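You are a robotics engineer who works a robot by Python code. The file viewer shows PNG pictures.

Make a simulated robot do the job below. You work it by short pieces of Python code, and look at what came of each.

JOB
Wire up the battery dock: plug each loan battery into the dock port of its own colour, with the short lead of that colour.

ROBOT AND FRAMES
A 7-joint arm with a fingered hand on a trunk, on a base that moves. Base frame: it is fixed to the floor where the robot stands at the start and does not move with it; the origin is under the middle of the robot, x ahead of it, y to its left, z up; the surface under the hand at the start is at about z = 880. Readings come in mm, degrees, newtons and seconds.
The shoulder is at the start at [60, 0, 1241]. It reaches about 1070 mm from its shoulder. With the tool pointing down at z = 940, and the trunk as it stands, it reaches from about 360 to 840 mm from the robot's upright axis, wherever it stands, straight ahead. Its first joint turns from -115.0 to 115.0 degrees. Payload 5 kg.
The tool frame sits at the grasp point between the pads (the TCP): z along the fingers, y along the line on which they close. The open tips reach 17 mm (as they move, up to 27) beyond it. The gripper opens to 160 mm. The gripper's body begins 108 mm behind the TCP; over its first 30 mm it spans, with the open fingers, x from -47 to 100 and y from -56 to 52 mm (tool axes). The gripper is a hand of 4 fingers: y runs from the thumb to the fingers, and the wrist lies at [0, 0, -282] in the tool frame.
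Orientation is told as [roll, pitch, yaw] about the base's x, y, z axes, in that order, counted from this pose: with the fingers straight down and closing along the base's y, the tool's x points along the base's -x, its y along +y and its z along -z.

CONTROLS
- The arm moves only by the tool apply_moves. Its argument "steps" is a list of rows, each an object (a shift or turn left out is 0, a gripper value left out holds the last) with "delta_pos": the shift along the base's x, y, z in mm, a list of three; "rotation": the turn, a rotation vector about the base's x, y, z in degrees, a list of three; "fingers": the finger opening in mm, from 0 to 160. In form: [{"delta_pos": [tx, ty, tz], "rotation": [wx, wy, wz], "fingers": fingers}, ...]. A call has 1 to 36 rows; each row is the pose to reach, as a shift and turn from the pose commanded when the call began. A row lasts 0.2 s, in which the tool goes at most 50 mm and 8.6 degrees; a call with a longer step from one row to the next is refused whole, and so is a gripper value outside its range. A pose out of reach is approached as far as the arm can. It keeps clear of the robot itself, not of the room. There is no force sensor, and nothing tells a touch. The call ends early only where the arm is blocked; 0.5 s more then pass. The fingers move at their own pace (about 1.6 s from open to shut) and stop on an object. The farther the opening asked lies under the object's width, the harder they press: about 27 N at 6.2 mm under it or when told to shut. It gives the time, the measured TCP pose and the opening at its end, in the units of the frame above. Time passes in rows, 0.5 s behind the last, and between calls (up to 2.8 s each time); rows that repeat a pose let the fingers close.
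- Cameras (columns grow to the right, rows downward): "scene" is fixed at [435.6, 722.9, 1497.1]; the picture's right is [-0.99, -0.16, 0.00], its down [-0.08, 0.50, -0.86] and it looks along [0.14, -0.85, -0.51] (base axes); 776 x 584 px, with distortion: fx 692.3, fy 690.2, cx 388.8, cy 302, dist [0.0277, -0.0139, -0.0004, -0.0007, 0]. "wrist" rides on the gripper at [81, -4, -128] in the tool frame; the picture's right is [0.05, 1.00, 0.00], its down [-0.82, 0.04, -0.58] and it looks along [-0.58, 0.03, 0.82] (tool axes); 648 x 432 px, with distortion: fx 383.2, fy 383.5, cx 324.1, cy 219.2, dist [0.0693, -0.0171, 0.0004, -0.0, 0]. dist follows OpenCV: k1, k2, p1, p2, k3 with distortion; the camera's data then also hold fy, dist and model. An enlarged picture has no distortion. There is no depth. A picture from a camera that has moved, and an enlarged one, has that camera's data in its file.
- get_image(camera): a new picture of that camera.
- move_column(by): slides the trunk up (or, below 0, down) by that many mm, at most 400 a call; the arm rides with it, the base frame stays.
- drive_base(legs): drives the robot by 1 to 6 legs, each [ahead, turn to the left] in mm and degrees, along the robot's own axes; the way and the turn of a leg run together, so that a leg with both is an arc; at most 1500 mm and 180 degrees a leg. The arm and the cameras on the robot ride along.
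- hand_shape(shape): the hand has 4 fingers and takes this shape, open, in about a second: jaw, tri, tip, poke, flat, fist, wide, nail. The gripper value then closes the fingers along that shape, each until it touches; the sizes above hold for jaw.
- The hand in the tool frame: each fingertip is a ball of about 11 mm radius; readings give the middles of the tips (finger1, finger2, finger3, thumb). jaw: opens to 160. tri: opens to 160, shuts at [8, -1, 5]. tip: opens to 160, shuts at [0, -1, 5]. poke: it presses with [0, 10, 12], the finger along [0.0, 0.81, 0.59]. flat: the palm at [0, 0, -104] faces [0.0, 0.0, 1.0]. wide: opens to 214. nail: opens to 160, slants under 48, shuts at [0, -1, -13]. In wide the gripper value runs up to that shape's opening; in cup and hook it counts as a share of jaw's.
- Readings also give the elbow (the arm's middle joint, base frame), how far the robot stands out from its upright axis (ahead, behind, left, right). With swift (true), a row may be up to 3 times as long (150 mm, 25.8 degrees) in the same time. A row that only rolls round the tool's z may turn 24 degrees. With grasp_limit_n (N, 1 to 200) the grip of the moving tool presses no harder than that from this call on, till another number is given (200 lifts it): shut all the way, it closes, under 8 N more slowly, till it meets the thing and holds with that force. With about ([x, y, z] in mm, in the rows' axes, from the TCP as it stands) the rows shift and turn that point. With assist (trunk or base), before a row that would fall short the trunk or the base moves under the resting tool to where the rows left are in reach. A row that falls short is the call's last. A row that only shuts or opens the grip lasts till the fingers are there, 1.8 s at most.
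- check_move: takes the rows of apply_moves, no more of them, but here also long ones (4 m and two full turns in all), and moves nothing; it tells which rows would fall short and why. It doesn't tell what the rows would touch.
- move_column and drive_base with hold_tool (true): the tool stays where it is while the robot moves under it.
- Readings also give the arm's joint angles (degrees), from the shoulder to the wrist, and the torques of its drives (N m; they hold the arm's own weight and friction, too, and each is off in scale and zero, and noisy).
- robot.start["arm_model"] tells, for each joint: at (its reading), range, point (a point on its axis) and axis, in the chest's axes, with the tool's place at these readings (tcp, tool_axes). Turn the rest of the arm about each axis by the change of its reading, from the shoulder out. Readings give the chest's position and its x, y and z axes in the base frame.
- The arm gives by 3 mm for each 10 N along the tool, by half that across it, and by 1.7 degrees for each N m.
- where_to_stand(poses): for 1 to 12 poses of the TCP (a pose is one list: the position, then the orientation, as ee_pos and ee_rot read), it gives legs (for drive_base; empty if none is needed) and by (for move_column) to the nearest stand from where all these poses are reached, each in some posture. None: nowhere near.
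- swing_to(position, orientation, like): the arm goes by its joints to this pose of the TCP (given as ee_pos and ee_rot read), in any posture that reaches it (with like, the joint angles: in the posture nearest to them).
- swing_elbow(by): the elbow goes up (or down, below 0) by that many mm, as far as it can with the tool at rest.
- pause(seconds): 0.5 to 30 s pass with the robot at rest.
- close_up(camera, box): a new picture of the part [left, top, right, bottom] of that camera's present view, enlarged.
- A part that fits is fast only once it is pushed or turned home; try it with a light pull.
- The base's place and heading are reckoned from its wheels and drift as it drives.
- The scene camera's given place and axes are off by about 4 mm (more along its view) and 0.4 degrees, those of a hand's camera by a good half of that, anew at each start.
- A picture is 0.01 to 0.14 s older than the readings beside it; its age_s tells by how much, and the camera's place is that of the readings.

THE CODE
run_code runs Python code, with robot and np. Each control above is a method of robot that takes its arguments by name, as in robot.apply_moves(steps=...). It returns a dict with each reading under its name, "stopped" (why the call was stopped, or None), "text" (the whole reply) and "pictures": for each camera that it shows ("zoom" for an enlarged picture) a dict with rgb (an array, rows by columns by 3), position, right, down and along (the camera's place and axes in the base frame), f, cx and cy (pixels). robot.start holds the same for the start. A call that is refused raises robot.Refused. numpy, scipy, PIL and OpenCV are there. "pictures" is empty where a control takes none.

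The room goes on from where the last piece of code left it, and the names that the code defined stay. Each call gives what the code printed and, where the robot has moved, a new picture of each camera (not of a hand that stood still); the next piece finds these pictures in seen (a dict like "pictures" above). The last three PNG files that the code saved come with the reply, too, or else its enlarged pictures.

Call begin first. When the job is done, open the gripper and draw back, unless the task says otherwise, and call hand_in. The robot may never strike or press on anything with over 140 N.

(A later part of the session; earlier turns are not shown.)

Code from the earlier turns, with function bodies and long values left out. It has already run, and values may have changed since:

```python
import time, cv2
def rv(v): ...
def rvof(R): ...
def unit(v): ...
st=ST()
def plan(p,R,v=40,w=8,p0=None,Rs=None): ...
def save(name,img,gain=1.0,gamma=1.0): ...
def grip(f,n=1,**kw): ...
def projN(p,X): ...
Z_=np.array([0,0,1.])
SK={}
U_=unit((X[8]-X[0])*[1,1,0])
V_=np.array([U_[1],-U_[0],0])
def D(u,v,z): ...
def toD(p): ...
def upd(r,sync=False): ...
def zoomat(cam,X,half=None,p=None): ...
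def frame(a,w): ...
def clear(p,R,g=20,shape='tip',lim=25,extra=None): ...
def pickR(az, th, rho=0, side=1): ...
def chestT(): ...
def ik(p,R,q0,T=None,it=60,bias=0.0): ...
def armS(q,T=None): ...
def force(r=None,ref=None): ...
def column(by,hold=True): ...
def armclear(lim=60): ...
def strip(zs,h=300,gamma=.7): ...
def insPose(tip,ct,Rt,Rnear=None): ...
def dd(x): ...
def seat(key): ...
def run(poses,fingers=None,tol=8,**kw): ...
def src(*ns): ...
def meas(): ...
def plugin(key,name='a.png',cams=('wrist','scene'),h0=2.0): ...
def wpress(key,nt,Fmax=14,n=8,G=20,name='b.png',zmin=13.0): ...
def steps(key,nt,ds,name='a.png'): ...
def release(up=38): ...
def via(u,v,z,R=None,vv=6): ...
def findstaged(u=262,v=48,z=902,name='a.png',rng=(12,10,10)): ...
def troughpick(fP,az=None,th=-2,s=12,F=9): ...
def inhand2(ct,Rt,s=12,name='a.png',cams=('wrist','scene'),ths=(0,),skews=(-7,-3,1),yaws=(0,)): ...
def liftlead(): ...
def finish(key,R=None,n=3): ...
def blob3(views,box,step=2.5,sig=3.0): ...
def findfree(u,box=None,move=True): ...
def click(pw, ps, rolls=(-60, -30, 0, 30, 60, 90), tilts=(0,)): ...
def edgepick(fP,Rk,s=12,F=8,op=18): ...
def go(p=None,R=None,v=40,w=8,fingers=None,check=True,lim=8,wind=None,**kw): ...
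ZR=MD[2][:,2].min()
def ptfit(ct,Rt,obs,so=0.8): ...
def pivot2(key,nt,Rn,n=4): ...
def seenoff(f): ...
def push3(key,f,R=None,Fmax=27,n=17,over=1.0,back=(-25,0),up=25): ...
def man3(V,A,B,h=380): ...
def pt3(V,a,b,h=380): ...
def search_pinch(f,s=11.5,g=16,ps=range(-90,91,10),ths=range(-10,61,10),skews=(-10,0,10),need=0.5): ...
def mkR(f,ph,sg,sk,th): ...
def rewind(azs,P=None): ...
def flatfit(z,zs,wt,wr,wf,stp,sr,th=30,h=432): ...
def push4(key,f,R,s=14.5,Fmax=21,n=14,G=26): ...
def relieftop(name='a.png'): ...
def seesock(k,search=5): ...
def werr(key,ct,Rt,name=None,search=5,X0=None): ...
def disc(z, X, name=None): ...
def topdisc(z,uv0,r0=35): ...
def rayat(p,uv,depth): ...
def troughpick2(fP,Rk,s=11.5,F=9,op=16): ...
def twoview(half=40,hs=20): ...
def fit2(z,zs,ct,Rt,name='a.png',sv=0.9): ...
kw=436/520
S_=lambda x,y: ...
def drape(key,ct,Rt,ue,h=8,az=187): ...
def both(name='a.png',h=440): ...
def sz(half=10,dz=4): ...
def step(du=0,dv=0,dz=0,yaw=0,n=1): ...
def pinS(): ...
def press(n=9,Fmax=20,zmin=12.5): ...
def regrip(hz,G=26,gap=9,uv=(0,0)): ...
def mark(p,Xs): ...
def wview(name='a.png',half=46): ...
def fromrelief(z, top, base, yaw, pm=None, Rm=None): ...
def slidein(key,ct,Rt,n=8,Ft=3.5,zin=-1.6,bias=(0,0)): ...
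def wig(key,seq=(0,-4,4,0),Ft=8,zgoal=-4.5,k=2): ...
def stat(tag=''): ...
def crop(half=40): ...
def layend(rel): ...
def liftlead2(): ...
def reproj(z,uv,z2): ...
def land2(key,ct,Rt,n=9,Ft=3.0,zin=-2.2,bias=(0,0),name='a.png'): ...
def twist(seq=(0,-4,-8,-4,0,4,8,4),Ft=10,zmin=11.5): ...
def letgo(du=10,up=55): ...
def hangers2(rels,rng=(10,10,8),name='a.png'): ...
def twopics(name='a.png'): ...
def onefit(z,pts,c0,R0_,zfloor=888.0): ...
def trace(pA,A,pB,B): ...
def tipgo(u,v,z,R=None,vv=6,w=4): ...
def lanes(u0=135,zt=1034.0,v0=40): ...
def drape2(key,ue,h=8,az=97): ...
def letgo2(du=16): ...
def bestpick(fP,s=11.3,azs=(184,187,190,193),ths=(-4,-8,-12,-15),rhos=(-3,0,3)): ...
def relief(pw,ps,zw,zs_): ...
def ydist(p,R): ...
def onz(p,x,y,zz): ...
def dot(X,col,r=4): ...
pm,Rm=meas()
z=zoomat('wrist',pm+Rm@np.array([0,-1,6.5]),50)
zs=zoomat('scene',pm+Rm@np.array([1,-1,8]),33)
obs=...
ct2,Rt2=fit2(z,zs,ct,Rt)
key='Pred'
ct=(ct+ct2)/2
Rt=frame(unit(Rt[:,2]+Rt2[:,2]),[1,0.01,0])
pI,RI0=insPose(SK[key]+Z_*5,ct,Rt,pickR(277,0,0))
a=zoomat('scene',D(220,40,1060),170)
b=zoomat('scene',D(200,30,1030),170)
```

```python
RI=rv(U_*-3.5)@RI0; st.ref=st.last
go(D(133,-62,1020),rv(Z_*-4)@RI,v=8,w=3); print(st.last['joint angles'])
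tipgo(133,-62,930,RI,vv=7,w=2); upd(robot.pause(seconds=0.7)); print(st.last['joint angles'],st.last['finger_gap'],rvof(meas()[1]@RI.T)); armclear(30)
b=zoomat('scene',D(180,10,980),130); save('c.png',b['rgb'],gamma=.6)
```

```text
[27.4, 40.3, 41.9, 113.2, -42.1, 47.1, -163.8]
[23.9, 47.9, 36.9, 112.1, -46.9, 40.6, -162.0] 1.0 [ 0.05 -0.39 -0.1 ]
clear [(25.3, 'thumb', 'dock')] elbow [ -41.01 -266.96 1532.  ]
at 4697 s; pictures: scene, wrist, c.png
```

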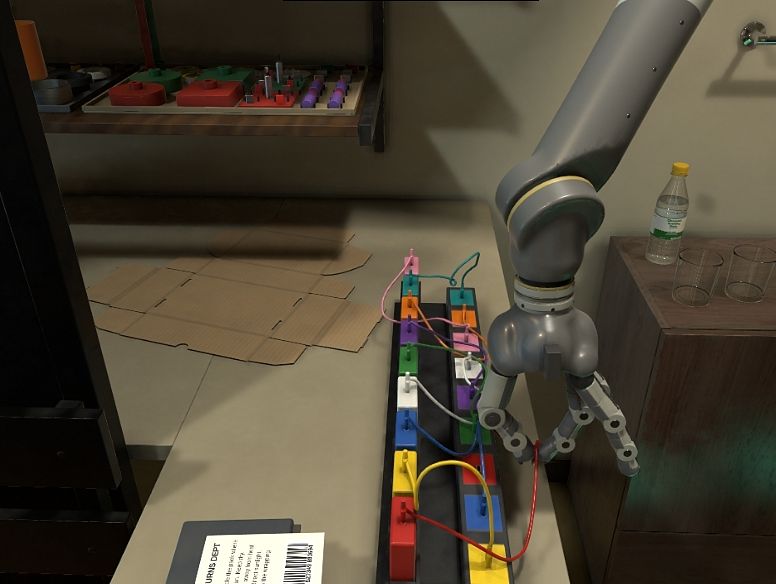

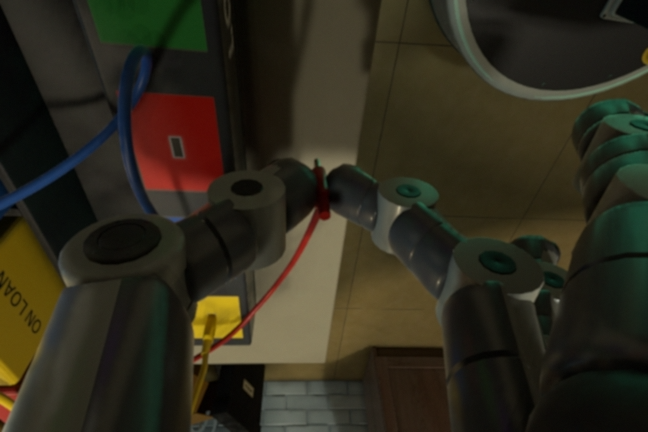

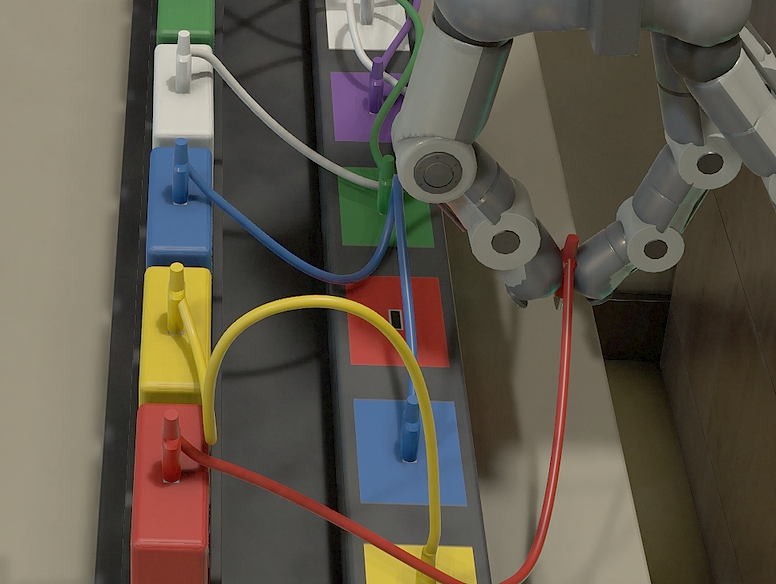

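```python
Xs,s_,_=seesock('Pred',6); print(dd(Xs-SK[key]),s_); o=dd(Xs-SK[key])
tipgo(132.5,-30,928,RI,vv=5); Xs,s_,_=seesock('Pred',6); print(dd(Xs-SK[key]),s_); a=zoomat('scene',D(140,10,950),60)
tipgo(132+o[0],-12,927,RI,vv=4); b=zoomat('scene',D(140,10,950),60); tipgo(132+o[0],o[1],926.5,RI,vv=3); upd(robot.pause(seconds=0.7)); c=zoomat('scene',D(140,10,950),60)
print(dd(force(ref=st.ref)).round(1),st.last['joint angles'],st.last['finger_gap']); armclear(15); st.ref=st.last
e,s_,X=werr(key,ct,Rt); print(dd(e),s_,dd(X-SK[key])); both()
save('c.png',strip([a,b,c],480),gamma=.6)
```

```text
[-0.91  0.14  0.  ] 4.224178314208984
[-0.95 -0.51  0.  ] 3.6865291595458984
[  0.9   7.2 -14.3] [21.5, 53.7, 36.6, 100.0, -47.6, 47.8, -167.7] 1.0
clear [(10.2, 'thumb', 'dock'), (10.6, 'thumb', 'bats'), (10.9, 'finger', 'dock')] elbow [ -41.91 -241.78 1498.9 ]
[-2.1  -0.66  4.45] 1.6994333267211914 [-0.4 -0.4  0. ]
at 4703 s; pictures: scene, wrist, a.png, c.png
```

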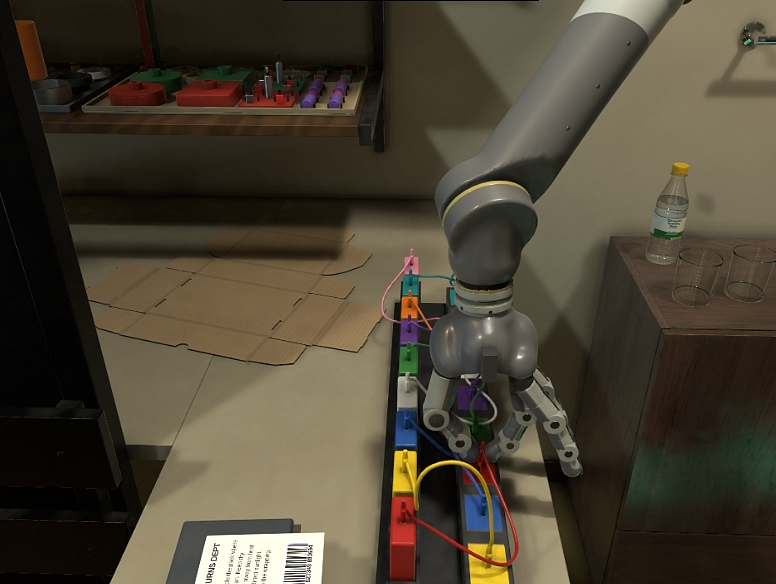

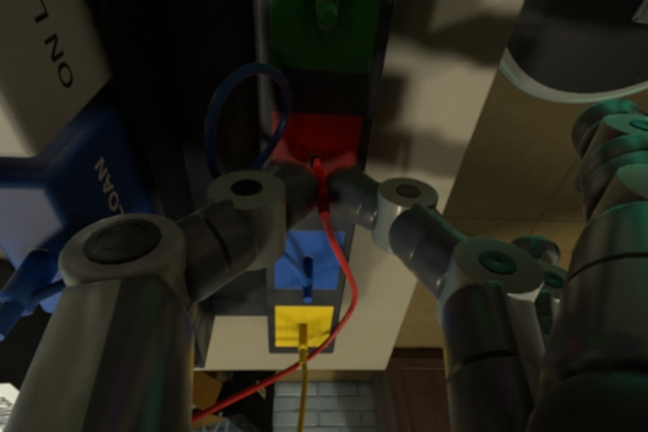

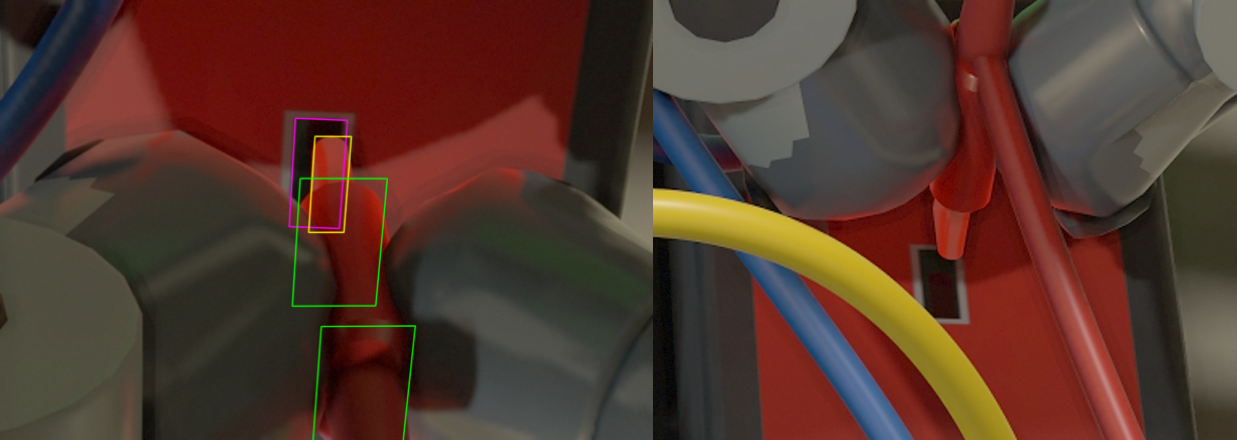

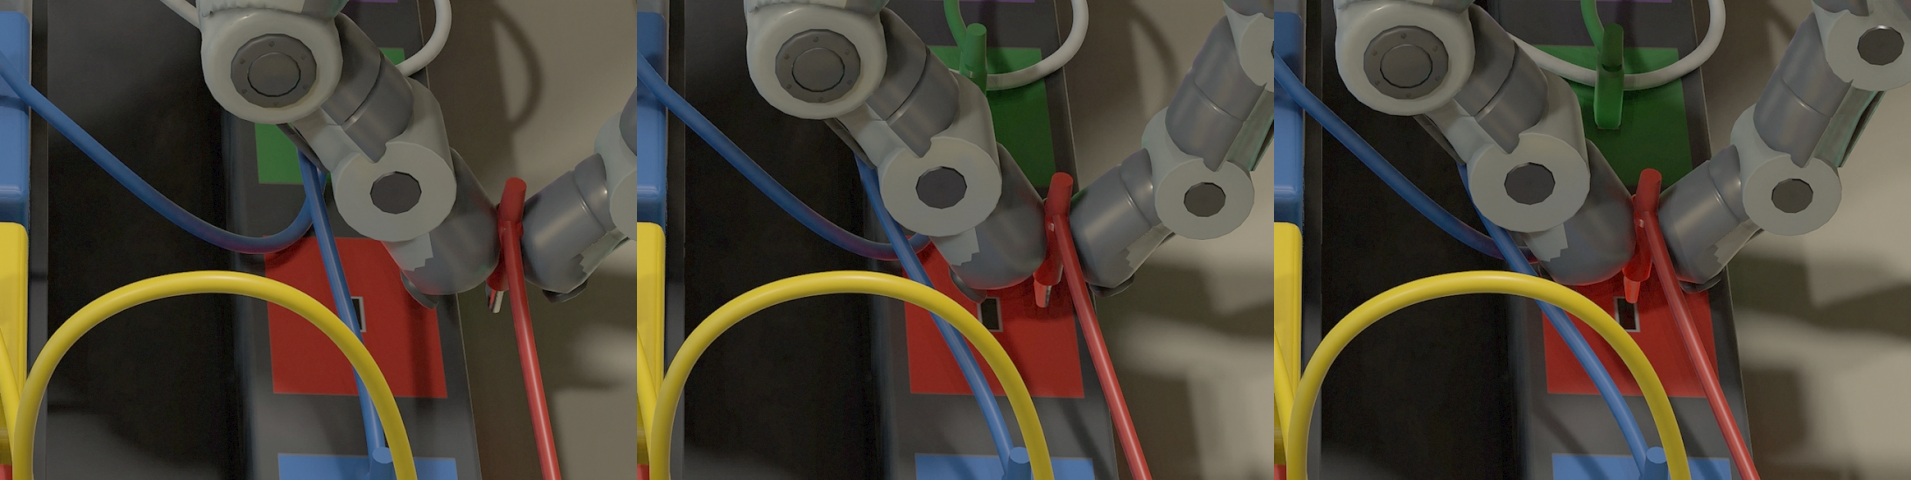

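```python
step(1.9,0.6,-1.5,n=2); e,s_,X=werr(key,ct,Rt,X0=X); print(dd(e),s_,dd(X-SK[key])); e=dd(e)
step(-0.6*e[0],-0.6*e[1],-(e[2]-1.6),n=2); e,s_,X=werr(key,ct,Rt); print(dd(e),s_,dd(X-SK[key])); both()
```

```text
tip-S [ 0.2 -0.6  3.2] F [ 0.  -0.4  0.7] 1.0
[ 0.44 -0.84  3.2 ] 1.959890604019165 [-0.2  0.2  0. ]
  tip-S [-0.3  0.1  2.9] F [-0.2  0.5 -0.5] 1.0
[-0.28 -0.03  2.93] 1.7425966262817383 [-0.   0.1  0. ]
at 4705 s; pictures: scene, wrist, a.png
```

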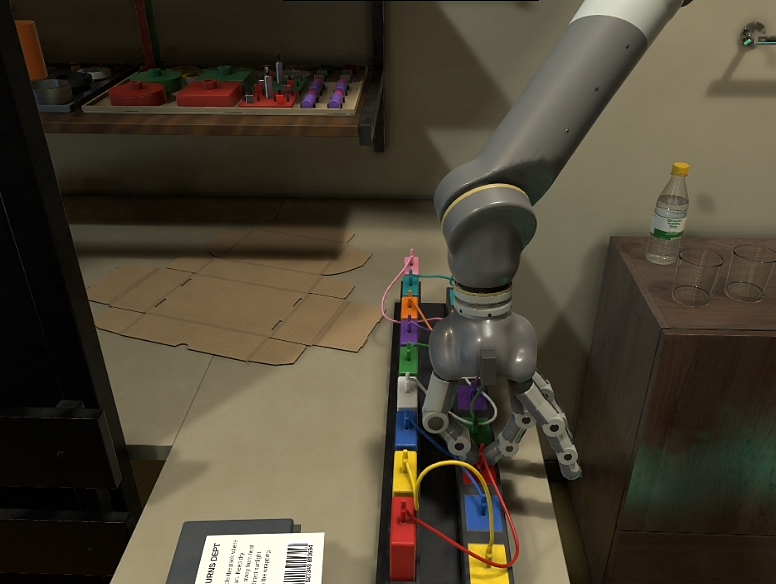

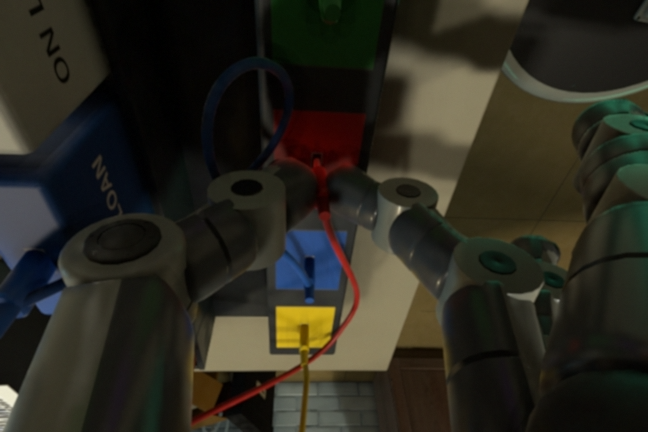

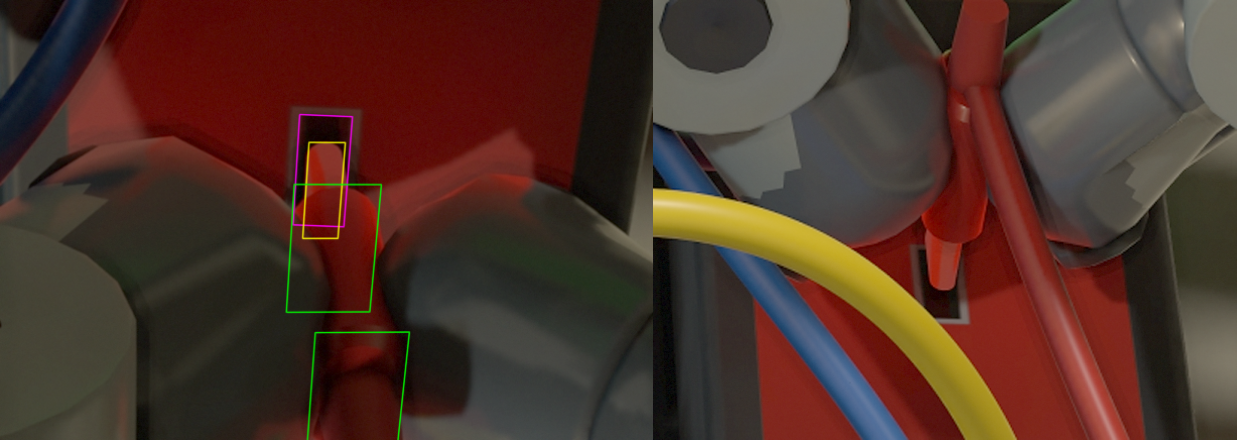

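```python
ims=[]
e,F=step(0.2,0.1,-1.6,n=2); ims.append(sz())
for i in range(4):
    e,F=step(0,0,-1.2,n=2); ims.append(sz())
    if F[2]>4.5 or e[2]<-2.2: break
save('a.png',np.hstack(ims).astype(np.uint8),gamma=1)
```

```text
tip-S [0.5 0.5 0.7] F [-0.1 -0.1  0. ] 1.0
  tip-S [-0.9  0.3 -0.9] F [ 0.4 -0.6  2.2] 1.0
  tip-S [-0.7 -0.2 -2. ] F [-0.  -0.3  3.4] 1.3
  tip-S [-1.   0.1 -2.8] F [0.3 0.1 3.2] 1.4
at 4707 s; pictures: scene, wrist, a.png
```

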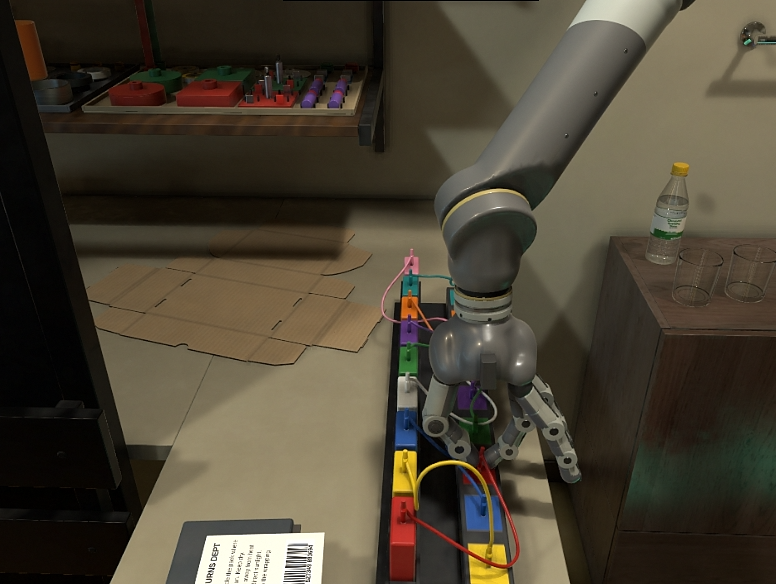

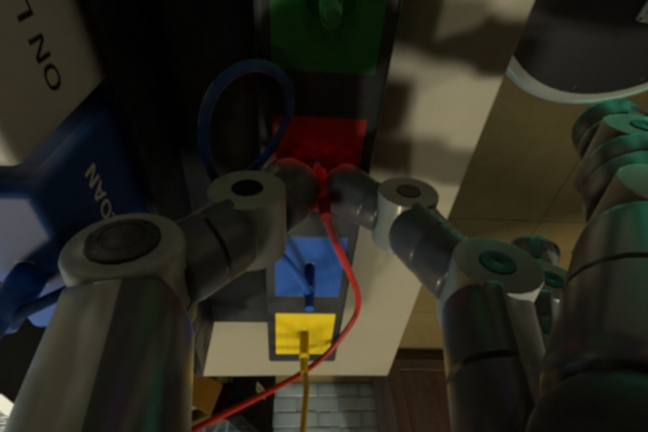

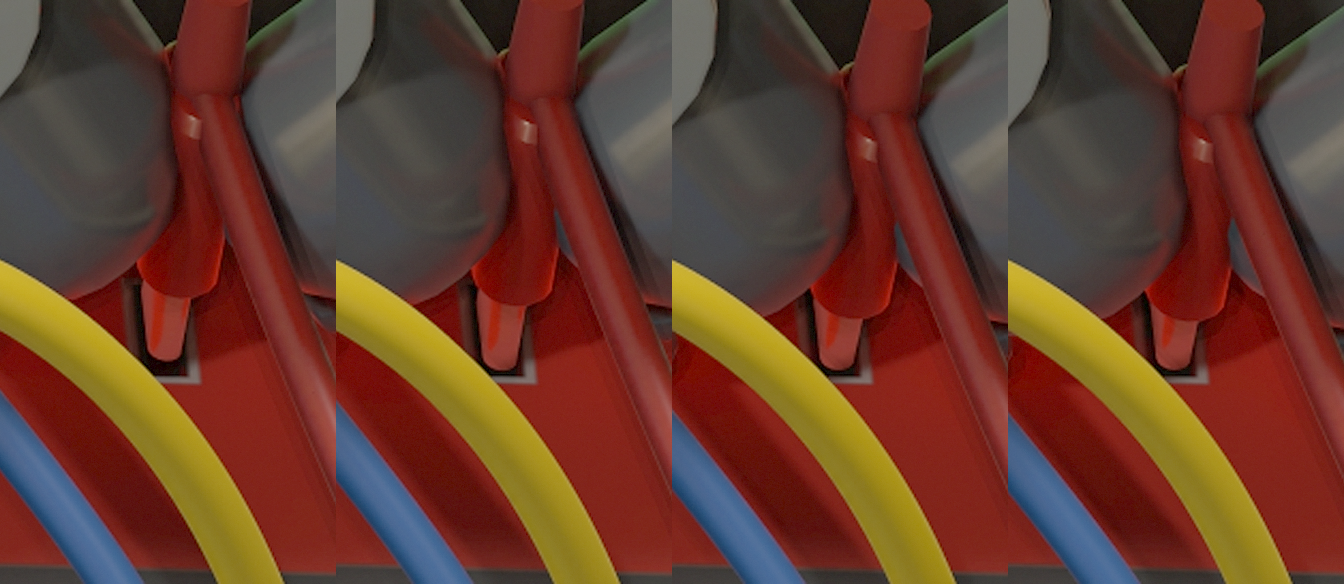

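```python
r=grip(0,1,grasp_limit_n=20); print(r['finger_gap'],pinS())
ims=press(Fmax=13,zmin=12.6); armclear(10)
save('a.png',np.hstack(ims[-8:]).astype(np.uint8),gamma=1)
```

```text
1.9 [-0.59 -0.91 13.86]
  pinch-S [-0.2 -1.5 14.2] F [0.5 1.5 3.1] 2.1
  pinch-S [-0.2 -1.2 14.1] F [-0.2 -0.7  5.6] 2.1
  pinch-S [-0.3 -1.1 13.4] F [-0.4  0.6  7.8] 2.1
  pinch-S [-0.2 -1.  13.3] F [-0.1  0.2 10.2] 2.2
  pinch-S [-0.2 -0.8 13. ] F [ 0.1  0.  14.1] 2.5
clear [(1.5, 'thumb', 'dock'), (2.2, 'finger', 'dock'), (5.0, 'thumb', 'bats')] elbow [ -35.4  -236.63 1490.1 ]
at 4709 s; pictures: scene, wrist, a.png
```

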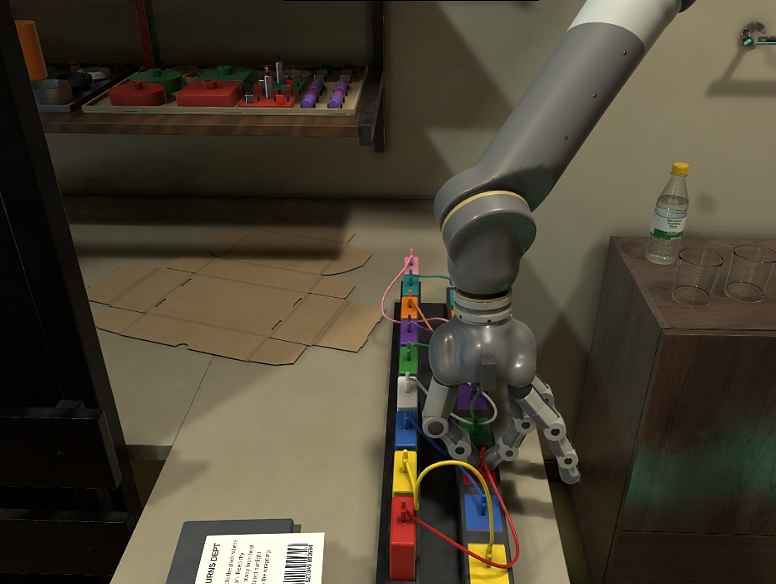

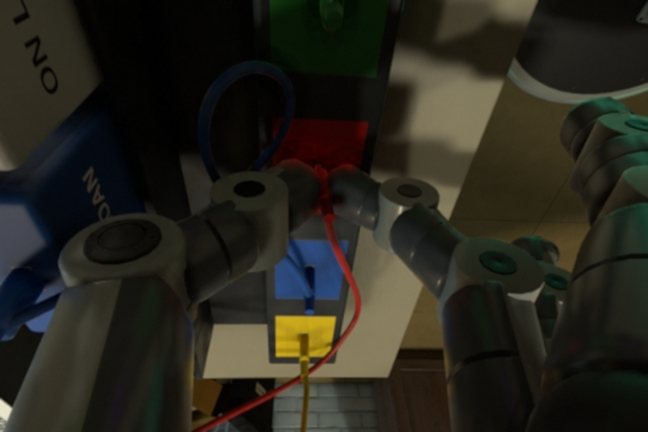

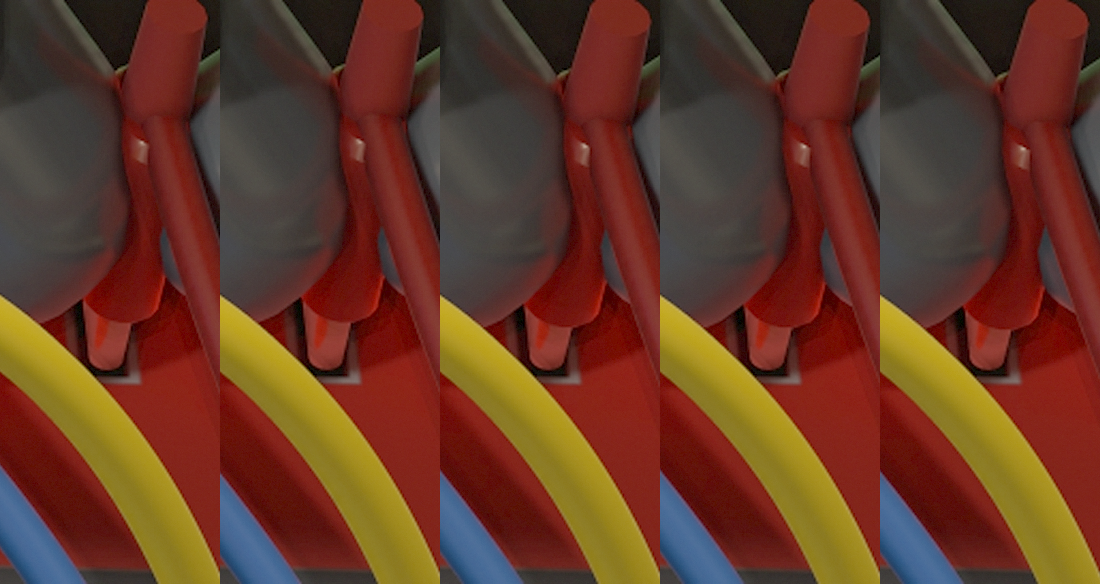

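```python
im0=regrip(17.6,uv=(0.1,-0.2),G=24,gap=7); print(st.last['finger_gap'])
ims=press(n=12,Fmax=14,zmin=13.2)
save('a.png',np.hstack([im0]+ims[::2][-6:]+[ims[-1]]).astype(np.uint8),gamma=1)
```

```text
regrip at [ 0.4  0.5 18. ]
0.0
  pinch-S [-0.1  0.8 14.9] F [-0.6 -0.5  1.5] 0.0
  pinch-S [ 0.3  0.9 13.6] F [-0.5 -0.7  1.5] 0.0
  pinch-S [ 0.3  0.5 14. ] F [0.1 2.4 6.2] 0.0
  pinch-S [ 0.7 -0.  14.3] F [0.7 3.4 6.6] 0.0
  pinch-S [ 0.7  0.2 14.1] F [0.  1.4 8.8] 0.0
  pinch-S [ 1.5 -0.  13.5] F [ 0.2  0.5 13.7] 0.0
  pinch-S [ 1.2  0.7 12.8] F [ 1.4  0.1 16.2] 0.0
at 4720 s; pictures: scene, wrist, a.png
```

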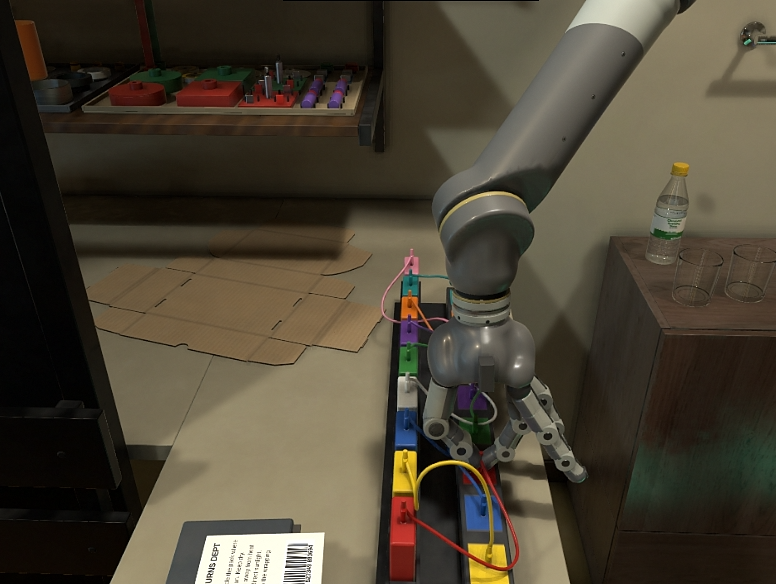

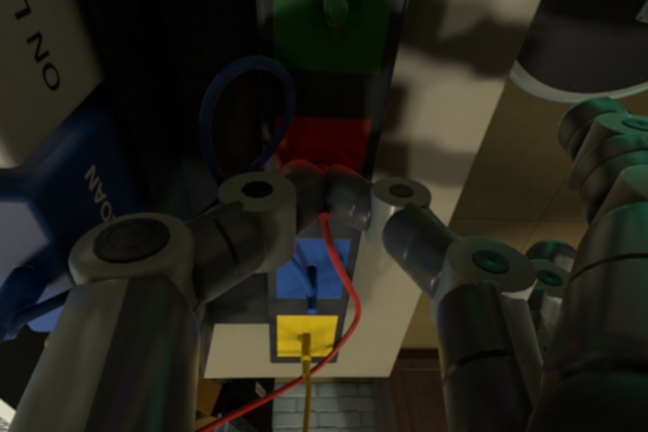

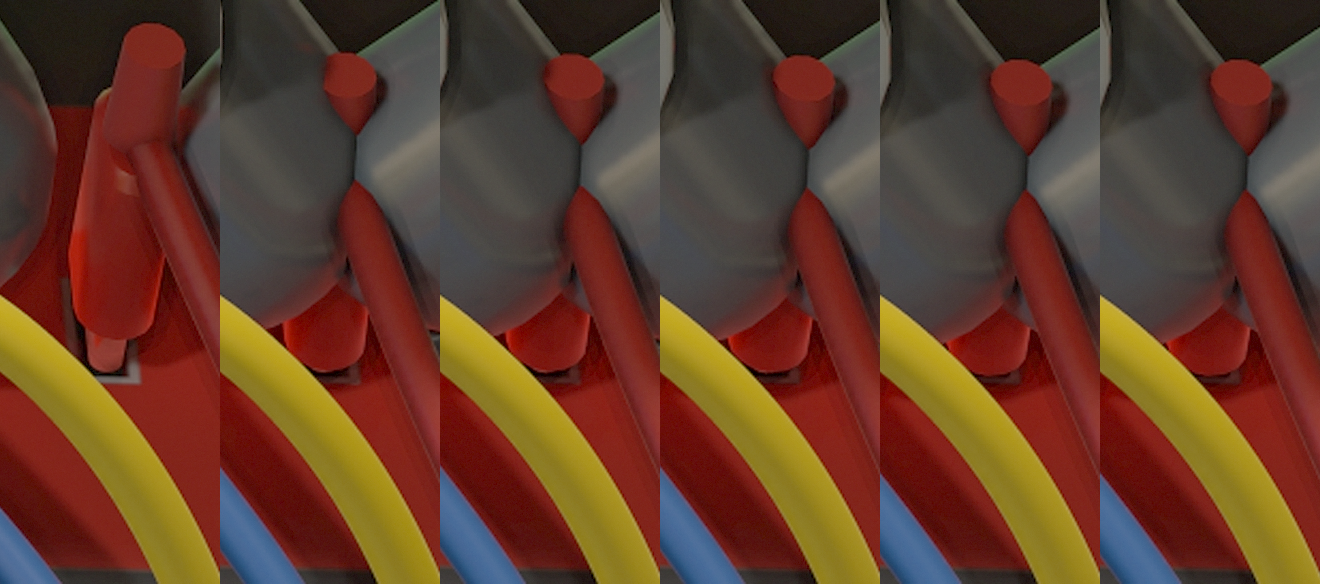

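```python
im0=regrip(20.5,uv=(0.2,0.0),G=27,gap=7); print(st.last['finger_gap'])
ims=press(n=16,Fmax=22,zmin=13.6)
save('a.png',np.hstack([im0]+ims[::2][-6:]+[ims[-1]]).astype(np.uint8),gamma=1)
```

```text
regrip at [ 1.4  0.6 20. ]
0.0
  pinch-S [ 1.5  1.1 19.8] F [0.1 0.5 1.7] 0.0
  pinch-S [ 1.5  0.6 19.7] F [0.5 1.4 3.3] 0.0
  pinch-S [ 1.3  1.1 19.6] F [0.  0.2 6.3] 0.0
  pinch-S [ 0.8  1.4 19.1] F [ 0.3 -0.4  9.3] 0.0
  pinch-S [ 1.1  0.6 18.4] F [0.4 0.5 8.3] 0.0
  pinch-S [ 1.   0.4 18. ] F [-0.5 -0.2 13.6] 0.0
  pinch-S [ 0.3  1.6 18.4] F [-0.3  1.1 14.3] 0.0
  pinch-S [ 0.4  1.5 18.1] F [-0.3  0.1 18.2] 0.0
  pinch-S [ 0.5  1.8 17.6] F [ 0.5  2.1 18.2] 0.0
  pinch-S [ 0.9  2.3 17.1] F [-0.1  0.6 20.9] 0.0
  pinch-S [-0.2  2.3 16.4] F [-0.1  0.3 23.2] 0.4
at 4731 s; pictures: scene, wrist, a.png
```

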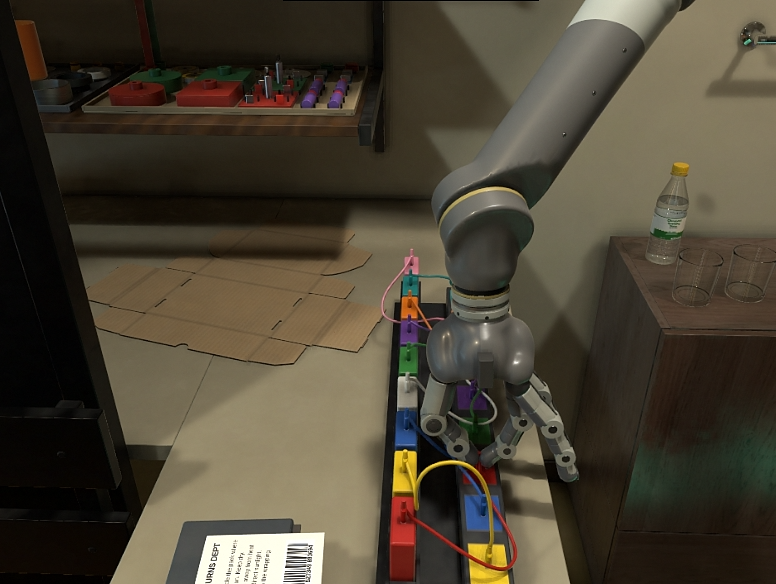

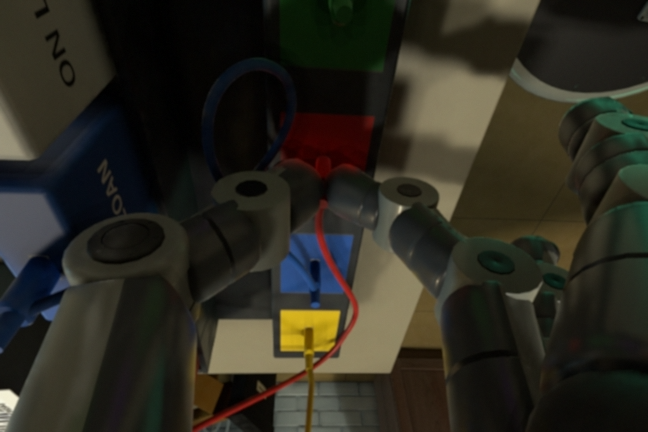

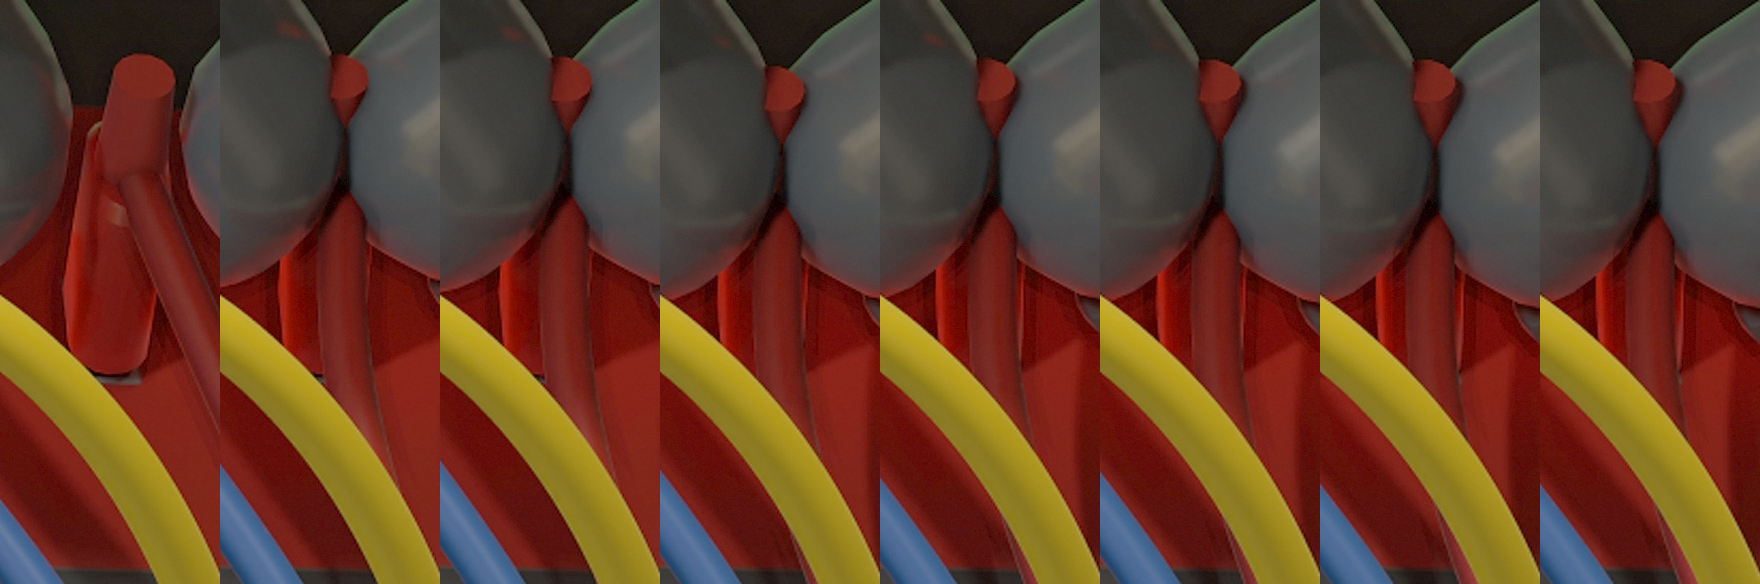

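```python
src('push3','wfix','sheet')
letgo2(du=6); run(plan(st.p+Z_*40-V_*25,st.R,v=8),tol=20); go(D(140,-60,1090),pickR(262,0,0),v=12); upd(robot.pause(seconds=1))
f=plugin(key); seat(key); zs=zoomat('scene',D(180,30,960),150); save('c.png',zs['rgb'],gamma=.6)
```

```text
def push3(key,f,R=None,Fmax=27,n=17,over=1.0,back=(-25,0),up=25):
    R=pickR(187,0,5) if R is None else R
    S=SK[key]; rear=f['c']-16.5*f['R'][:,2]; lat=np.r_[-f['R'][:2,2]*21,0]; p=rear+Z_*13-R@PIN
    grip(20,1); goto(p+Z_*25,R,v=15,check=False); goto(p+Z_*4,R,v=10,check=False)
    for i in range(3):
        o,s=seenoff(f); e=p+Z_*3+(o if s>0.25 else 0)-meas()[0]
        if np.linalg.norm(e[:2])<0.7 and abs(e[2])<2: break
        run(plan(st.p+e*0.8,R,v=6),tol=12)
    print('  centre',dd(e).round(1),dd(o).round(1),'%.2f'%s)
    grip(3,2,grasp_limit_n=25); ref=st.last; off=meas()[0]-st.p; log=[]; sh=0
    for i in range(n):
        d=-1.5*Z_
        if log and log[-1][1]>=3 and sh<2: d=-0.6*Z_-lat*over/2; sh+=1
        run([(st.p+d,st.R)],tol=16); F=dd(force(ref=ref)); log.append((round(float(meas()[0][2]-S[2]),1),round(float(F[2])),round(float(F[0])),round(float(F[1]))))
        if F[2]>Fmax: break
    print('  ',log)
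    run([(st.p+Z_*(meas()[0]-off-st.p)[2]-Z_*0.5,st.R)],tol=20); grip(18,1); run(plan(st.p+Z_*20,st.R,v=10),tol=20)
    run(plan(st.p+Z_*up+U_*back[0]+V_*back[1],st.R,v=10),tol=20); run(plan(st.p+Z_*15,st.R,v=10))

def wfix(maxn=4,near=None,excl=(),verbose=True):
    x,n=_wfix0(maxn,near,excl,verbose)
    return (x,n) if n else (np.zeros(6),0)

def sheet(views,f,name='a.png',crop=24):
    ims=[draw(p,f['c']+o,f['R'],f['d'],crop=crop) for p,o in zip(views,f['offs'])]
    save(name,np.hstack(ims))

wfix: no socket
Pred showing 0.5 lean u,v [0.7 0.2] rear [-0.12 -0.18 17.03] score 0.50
at 4741 s; pictures: scene, wrist, a.png, c.png
```

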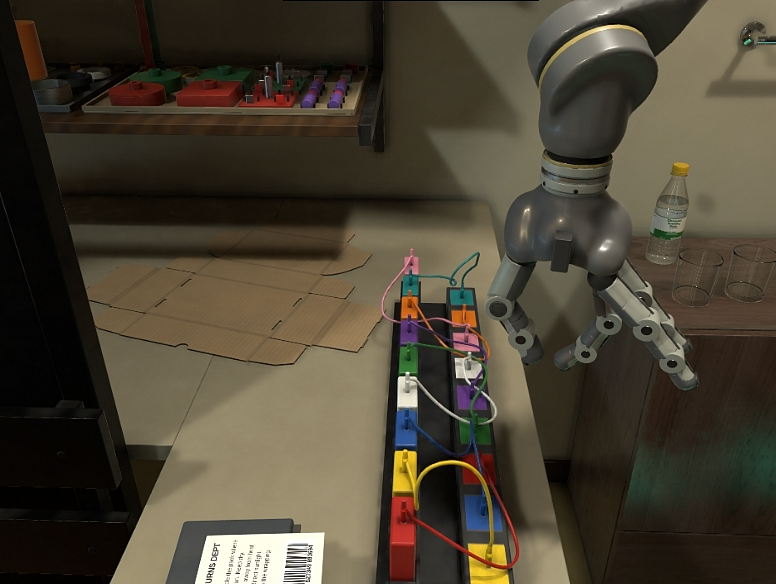

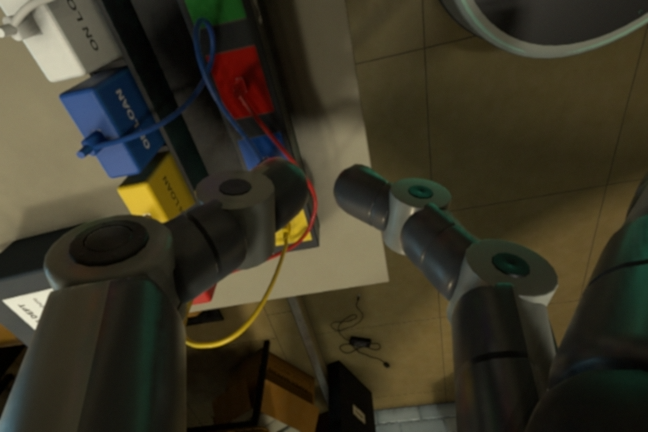

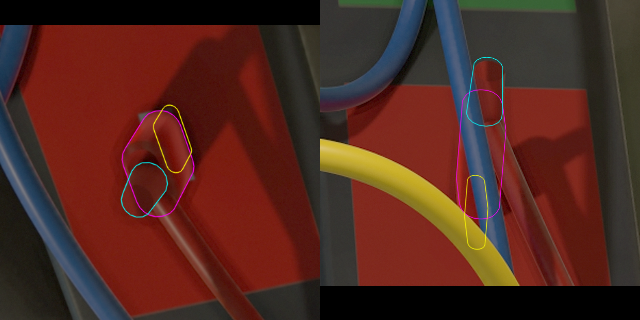

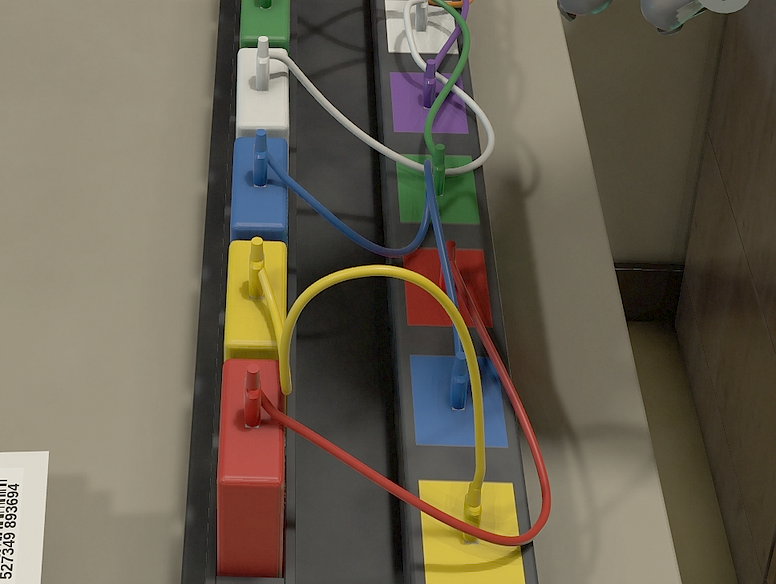

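```python
go(D(160,-120,1130),pickR(225,0,0),v=20); go(D(200,-130,1100),pickR(187,-10,0),v=20); grip(90,1)
Rv=pickR(187,-32,0); q=st.last['joint angles']
for u in (230,100,-30,-160,-250):
    q,e=ik(D(u,-95,985),Rv,q); print(u,np.round(q),round(e,4),clear(D(u,-95,985),Rv,90,'tip',50,armS(q)))
```

```text
230 [-81.  48. -53. 140. -29. -30.  -2.] 0.0011 []
100 [-64.  53. -58. 145. -30. -51.  -7.] 0.0001 []
-30 [-42.  57. -61. 141. -34. -67. -11.] 0.0001 []
-160 [-21.  62. -63. 130. -41. -77. -11.] 0.0 []
-250 [ -9.  65. -63. 120. -45. -82.  -9.] 0.001 []
at 4745 s; pictures: scene, wrist
```

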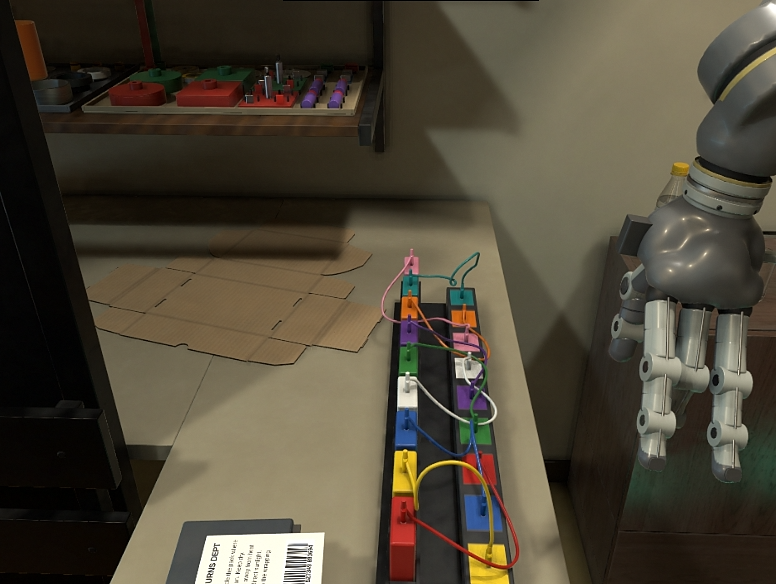

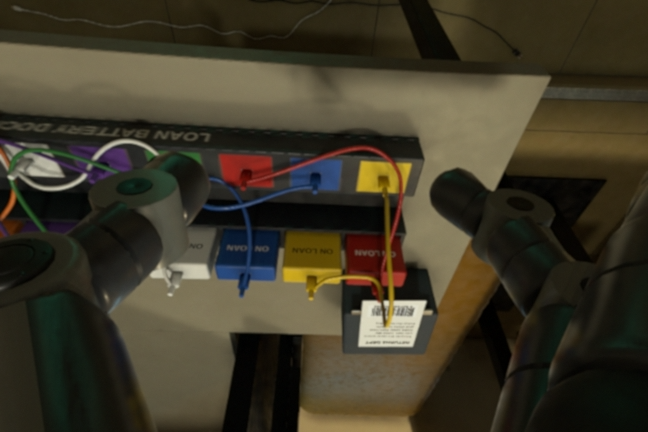

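```python
cp,cR=chestT(); Rv=pickR(187,-20,0)
for dz in (-120,-200):
    T=(cp+Z_*dz,cR); q=st.last['joint angles']; q,e=ik(st.p,st.R,q,T=T); print(dz,np.round(q))
    for u in (230,100,-30,-160,-250):
        q,e=ik(D(u,-115,965),Rv,q,T=T); print('  ',u,np.round(q),round(e,4),clear(D(u,-115,965),Rv,90,'tip',60,armS(q,T)))
```

```text
-120 [ 19.  -1.  41. 124. -18.  54. -86.]
   230 [ -1.  15.  29. 136. -55.  22. -27.] 0.0002 []
   100 [ 26.  12.  34. 140. -40.  14. -58.] 0.0002 []
   -30 [ 58.  17.  47. 137. -29.  16. -90.] 0.0 []
   -160 [  75.   27.   50.  126.  -32.   24. -110.] 0.0001 []
   -250 [  81.   35.   50.  116.  -35.   32. -121.] 0.0007 []
-200 [ 22.  -7.  41. 117. -16.  69. -97.]
   230 [ 20.   4.  49. 132. -32.  33. -56.] 0.0 []
   100 [ 33.  -1.  40. 137.  -6.  28. -96.] 0.0001 []
   -30 [  42.    2.   28.  133.    5.   30. -128.] 0.0015 []
   -160 [  51.   11.   22.  123.    6.   36. -147.] 0.0001 []
   -250 [  56.   18.   19.  113.    3.   42. -156.] 0.0005 []
at 4745 s; pictures: none, as the robot has not moved
```

```python
column(-150); st.p,st.R=meas()
def plugshot(k_,hw=17,hh=21):
    X=SK[k_]+Z_*10; z=zoomat('wrist',X,54); c=projN(z,X)[0]; sc=z['f']/np.linalg.norm(X-z['position'])
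    up=projN(z,X+Z_*10)[0]-c; ang=np.degrees(np.arctan2(up[0],-up[1]))
    M=cv2.getRotationMatrix2D((float(c[0]),float(c[1])),ang,9.5/sc); M[:,2]+=np.array([hw*9.5,hh*9.5])-c
    im=cv2.warpAffine(z['rgb'],M,(int(hw*19),int(hh*19)),flags=cv2.INTER_CUBIC); g=np.percentile(im,99)+1
    im=(255*np.clip(im/g*0.95,0,1)**.6).astype(np.uint8); cv2.putText(im,k_,(4,16),0,0.55,(255,255,0),1); return im
byu=lambda t,u:[k_ for k_ in SK if k_[0]==t and abs(toD(SK[k_])[0]-u)<5][0]
def inspect(us,uc,R=None,v=-115,z=965):
    go(D(uc,v,z),Rv if R is None else R,v=18); upd(robot.pause(seconds=0.8))
    return [np.vstack([plugshot(byu('B',u)),plugshot(byu('P',u))]) for u in us]
A1=inspect((264,198),231); A2=inspect((132,66),99); armclear(); print(st.last['joint angles'])
save('a.png',np.hstack(A1+A2),gamma=1)
```

```text
column [-162.7, -0.9, 1146.7] None [-2.98 -1.62  2.61]
clear [] elbow [  59.23 -472.38 1524.4 ]
[28.8, 7.0, 37.7, 139.0, -24.6, 18.9, -73.8]
at 4754 s; pictures: scene, wrist, a.png
```

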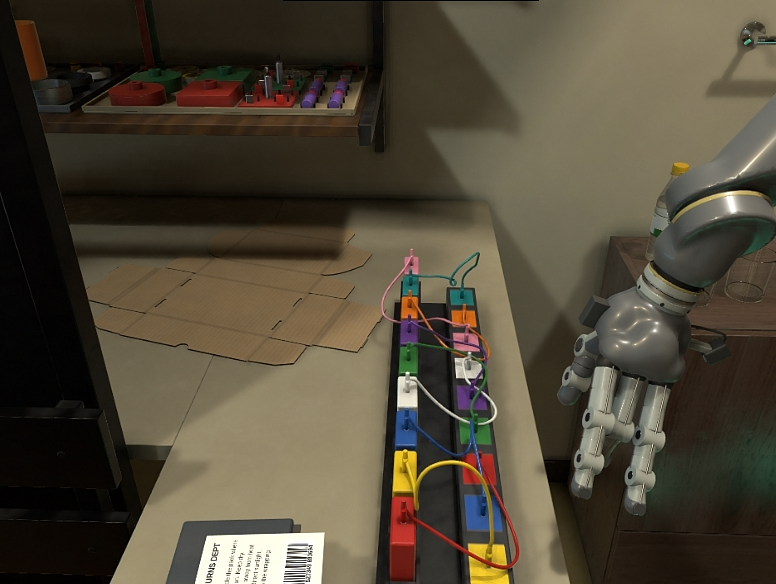

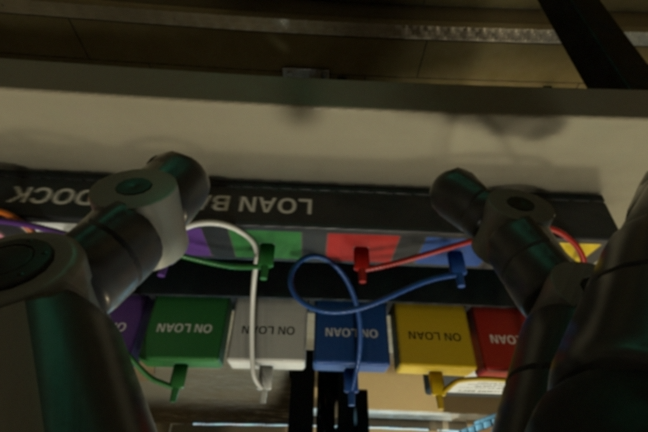

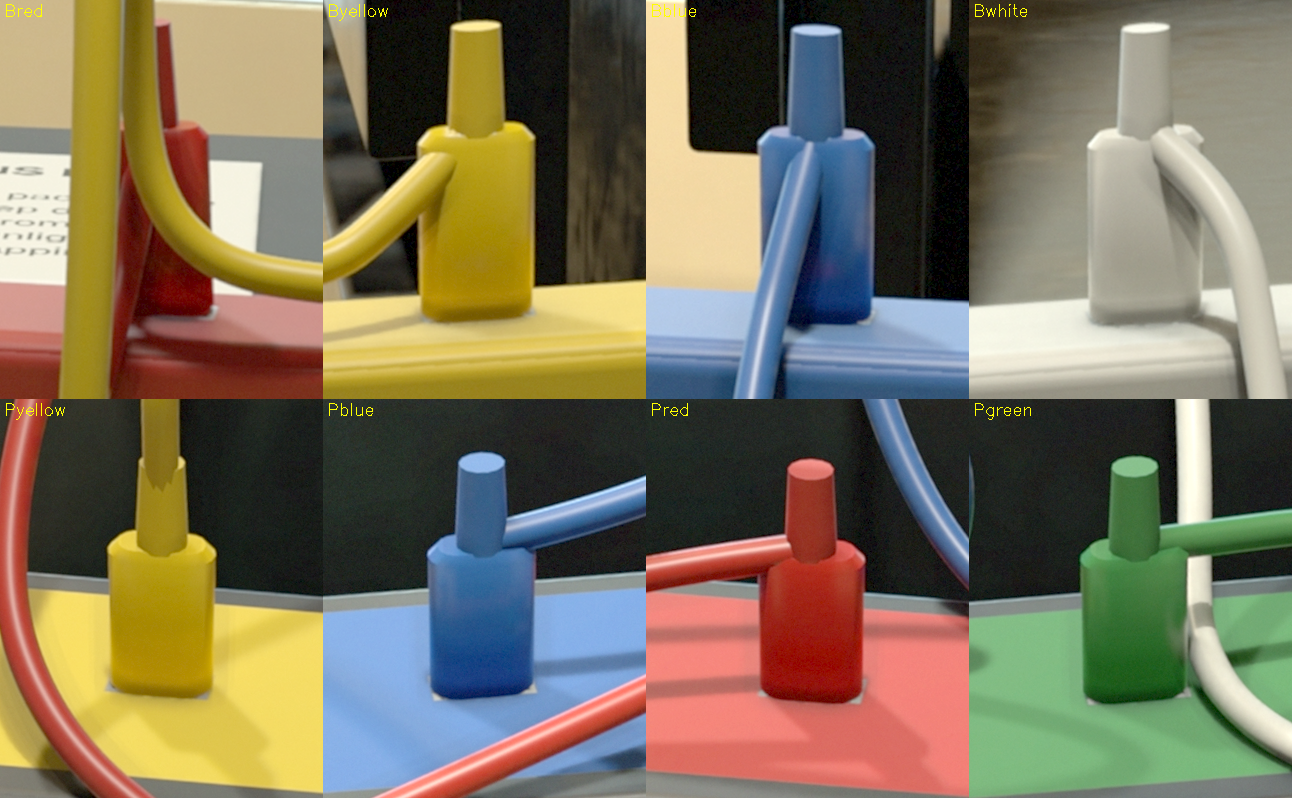

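```python
A3=inspect((0,-66),-33); A4=inspect((-132,-198),-165); A5=inspect((-264,),-245); armclear(); print(st.last['joint angles'])
save('a.png',np.hstack(A3+A4+A5),gamma=1)
```

```text
clear [] elbow [-113.97 -489.53 1478.3 ]
[75.9, 27.6, 43.4, 116.1, -19.2, 33.0, -133.0]
at 4762 s; pictures: scene, wrist, a.png
```

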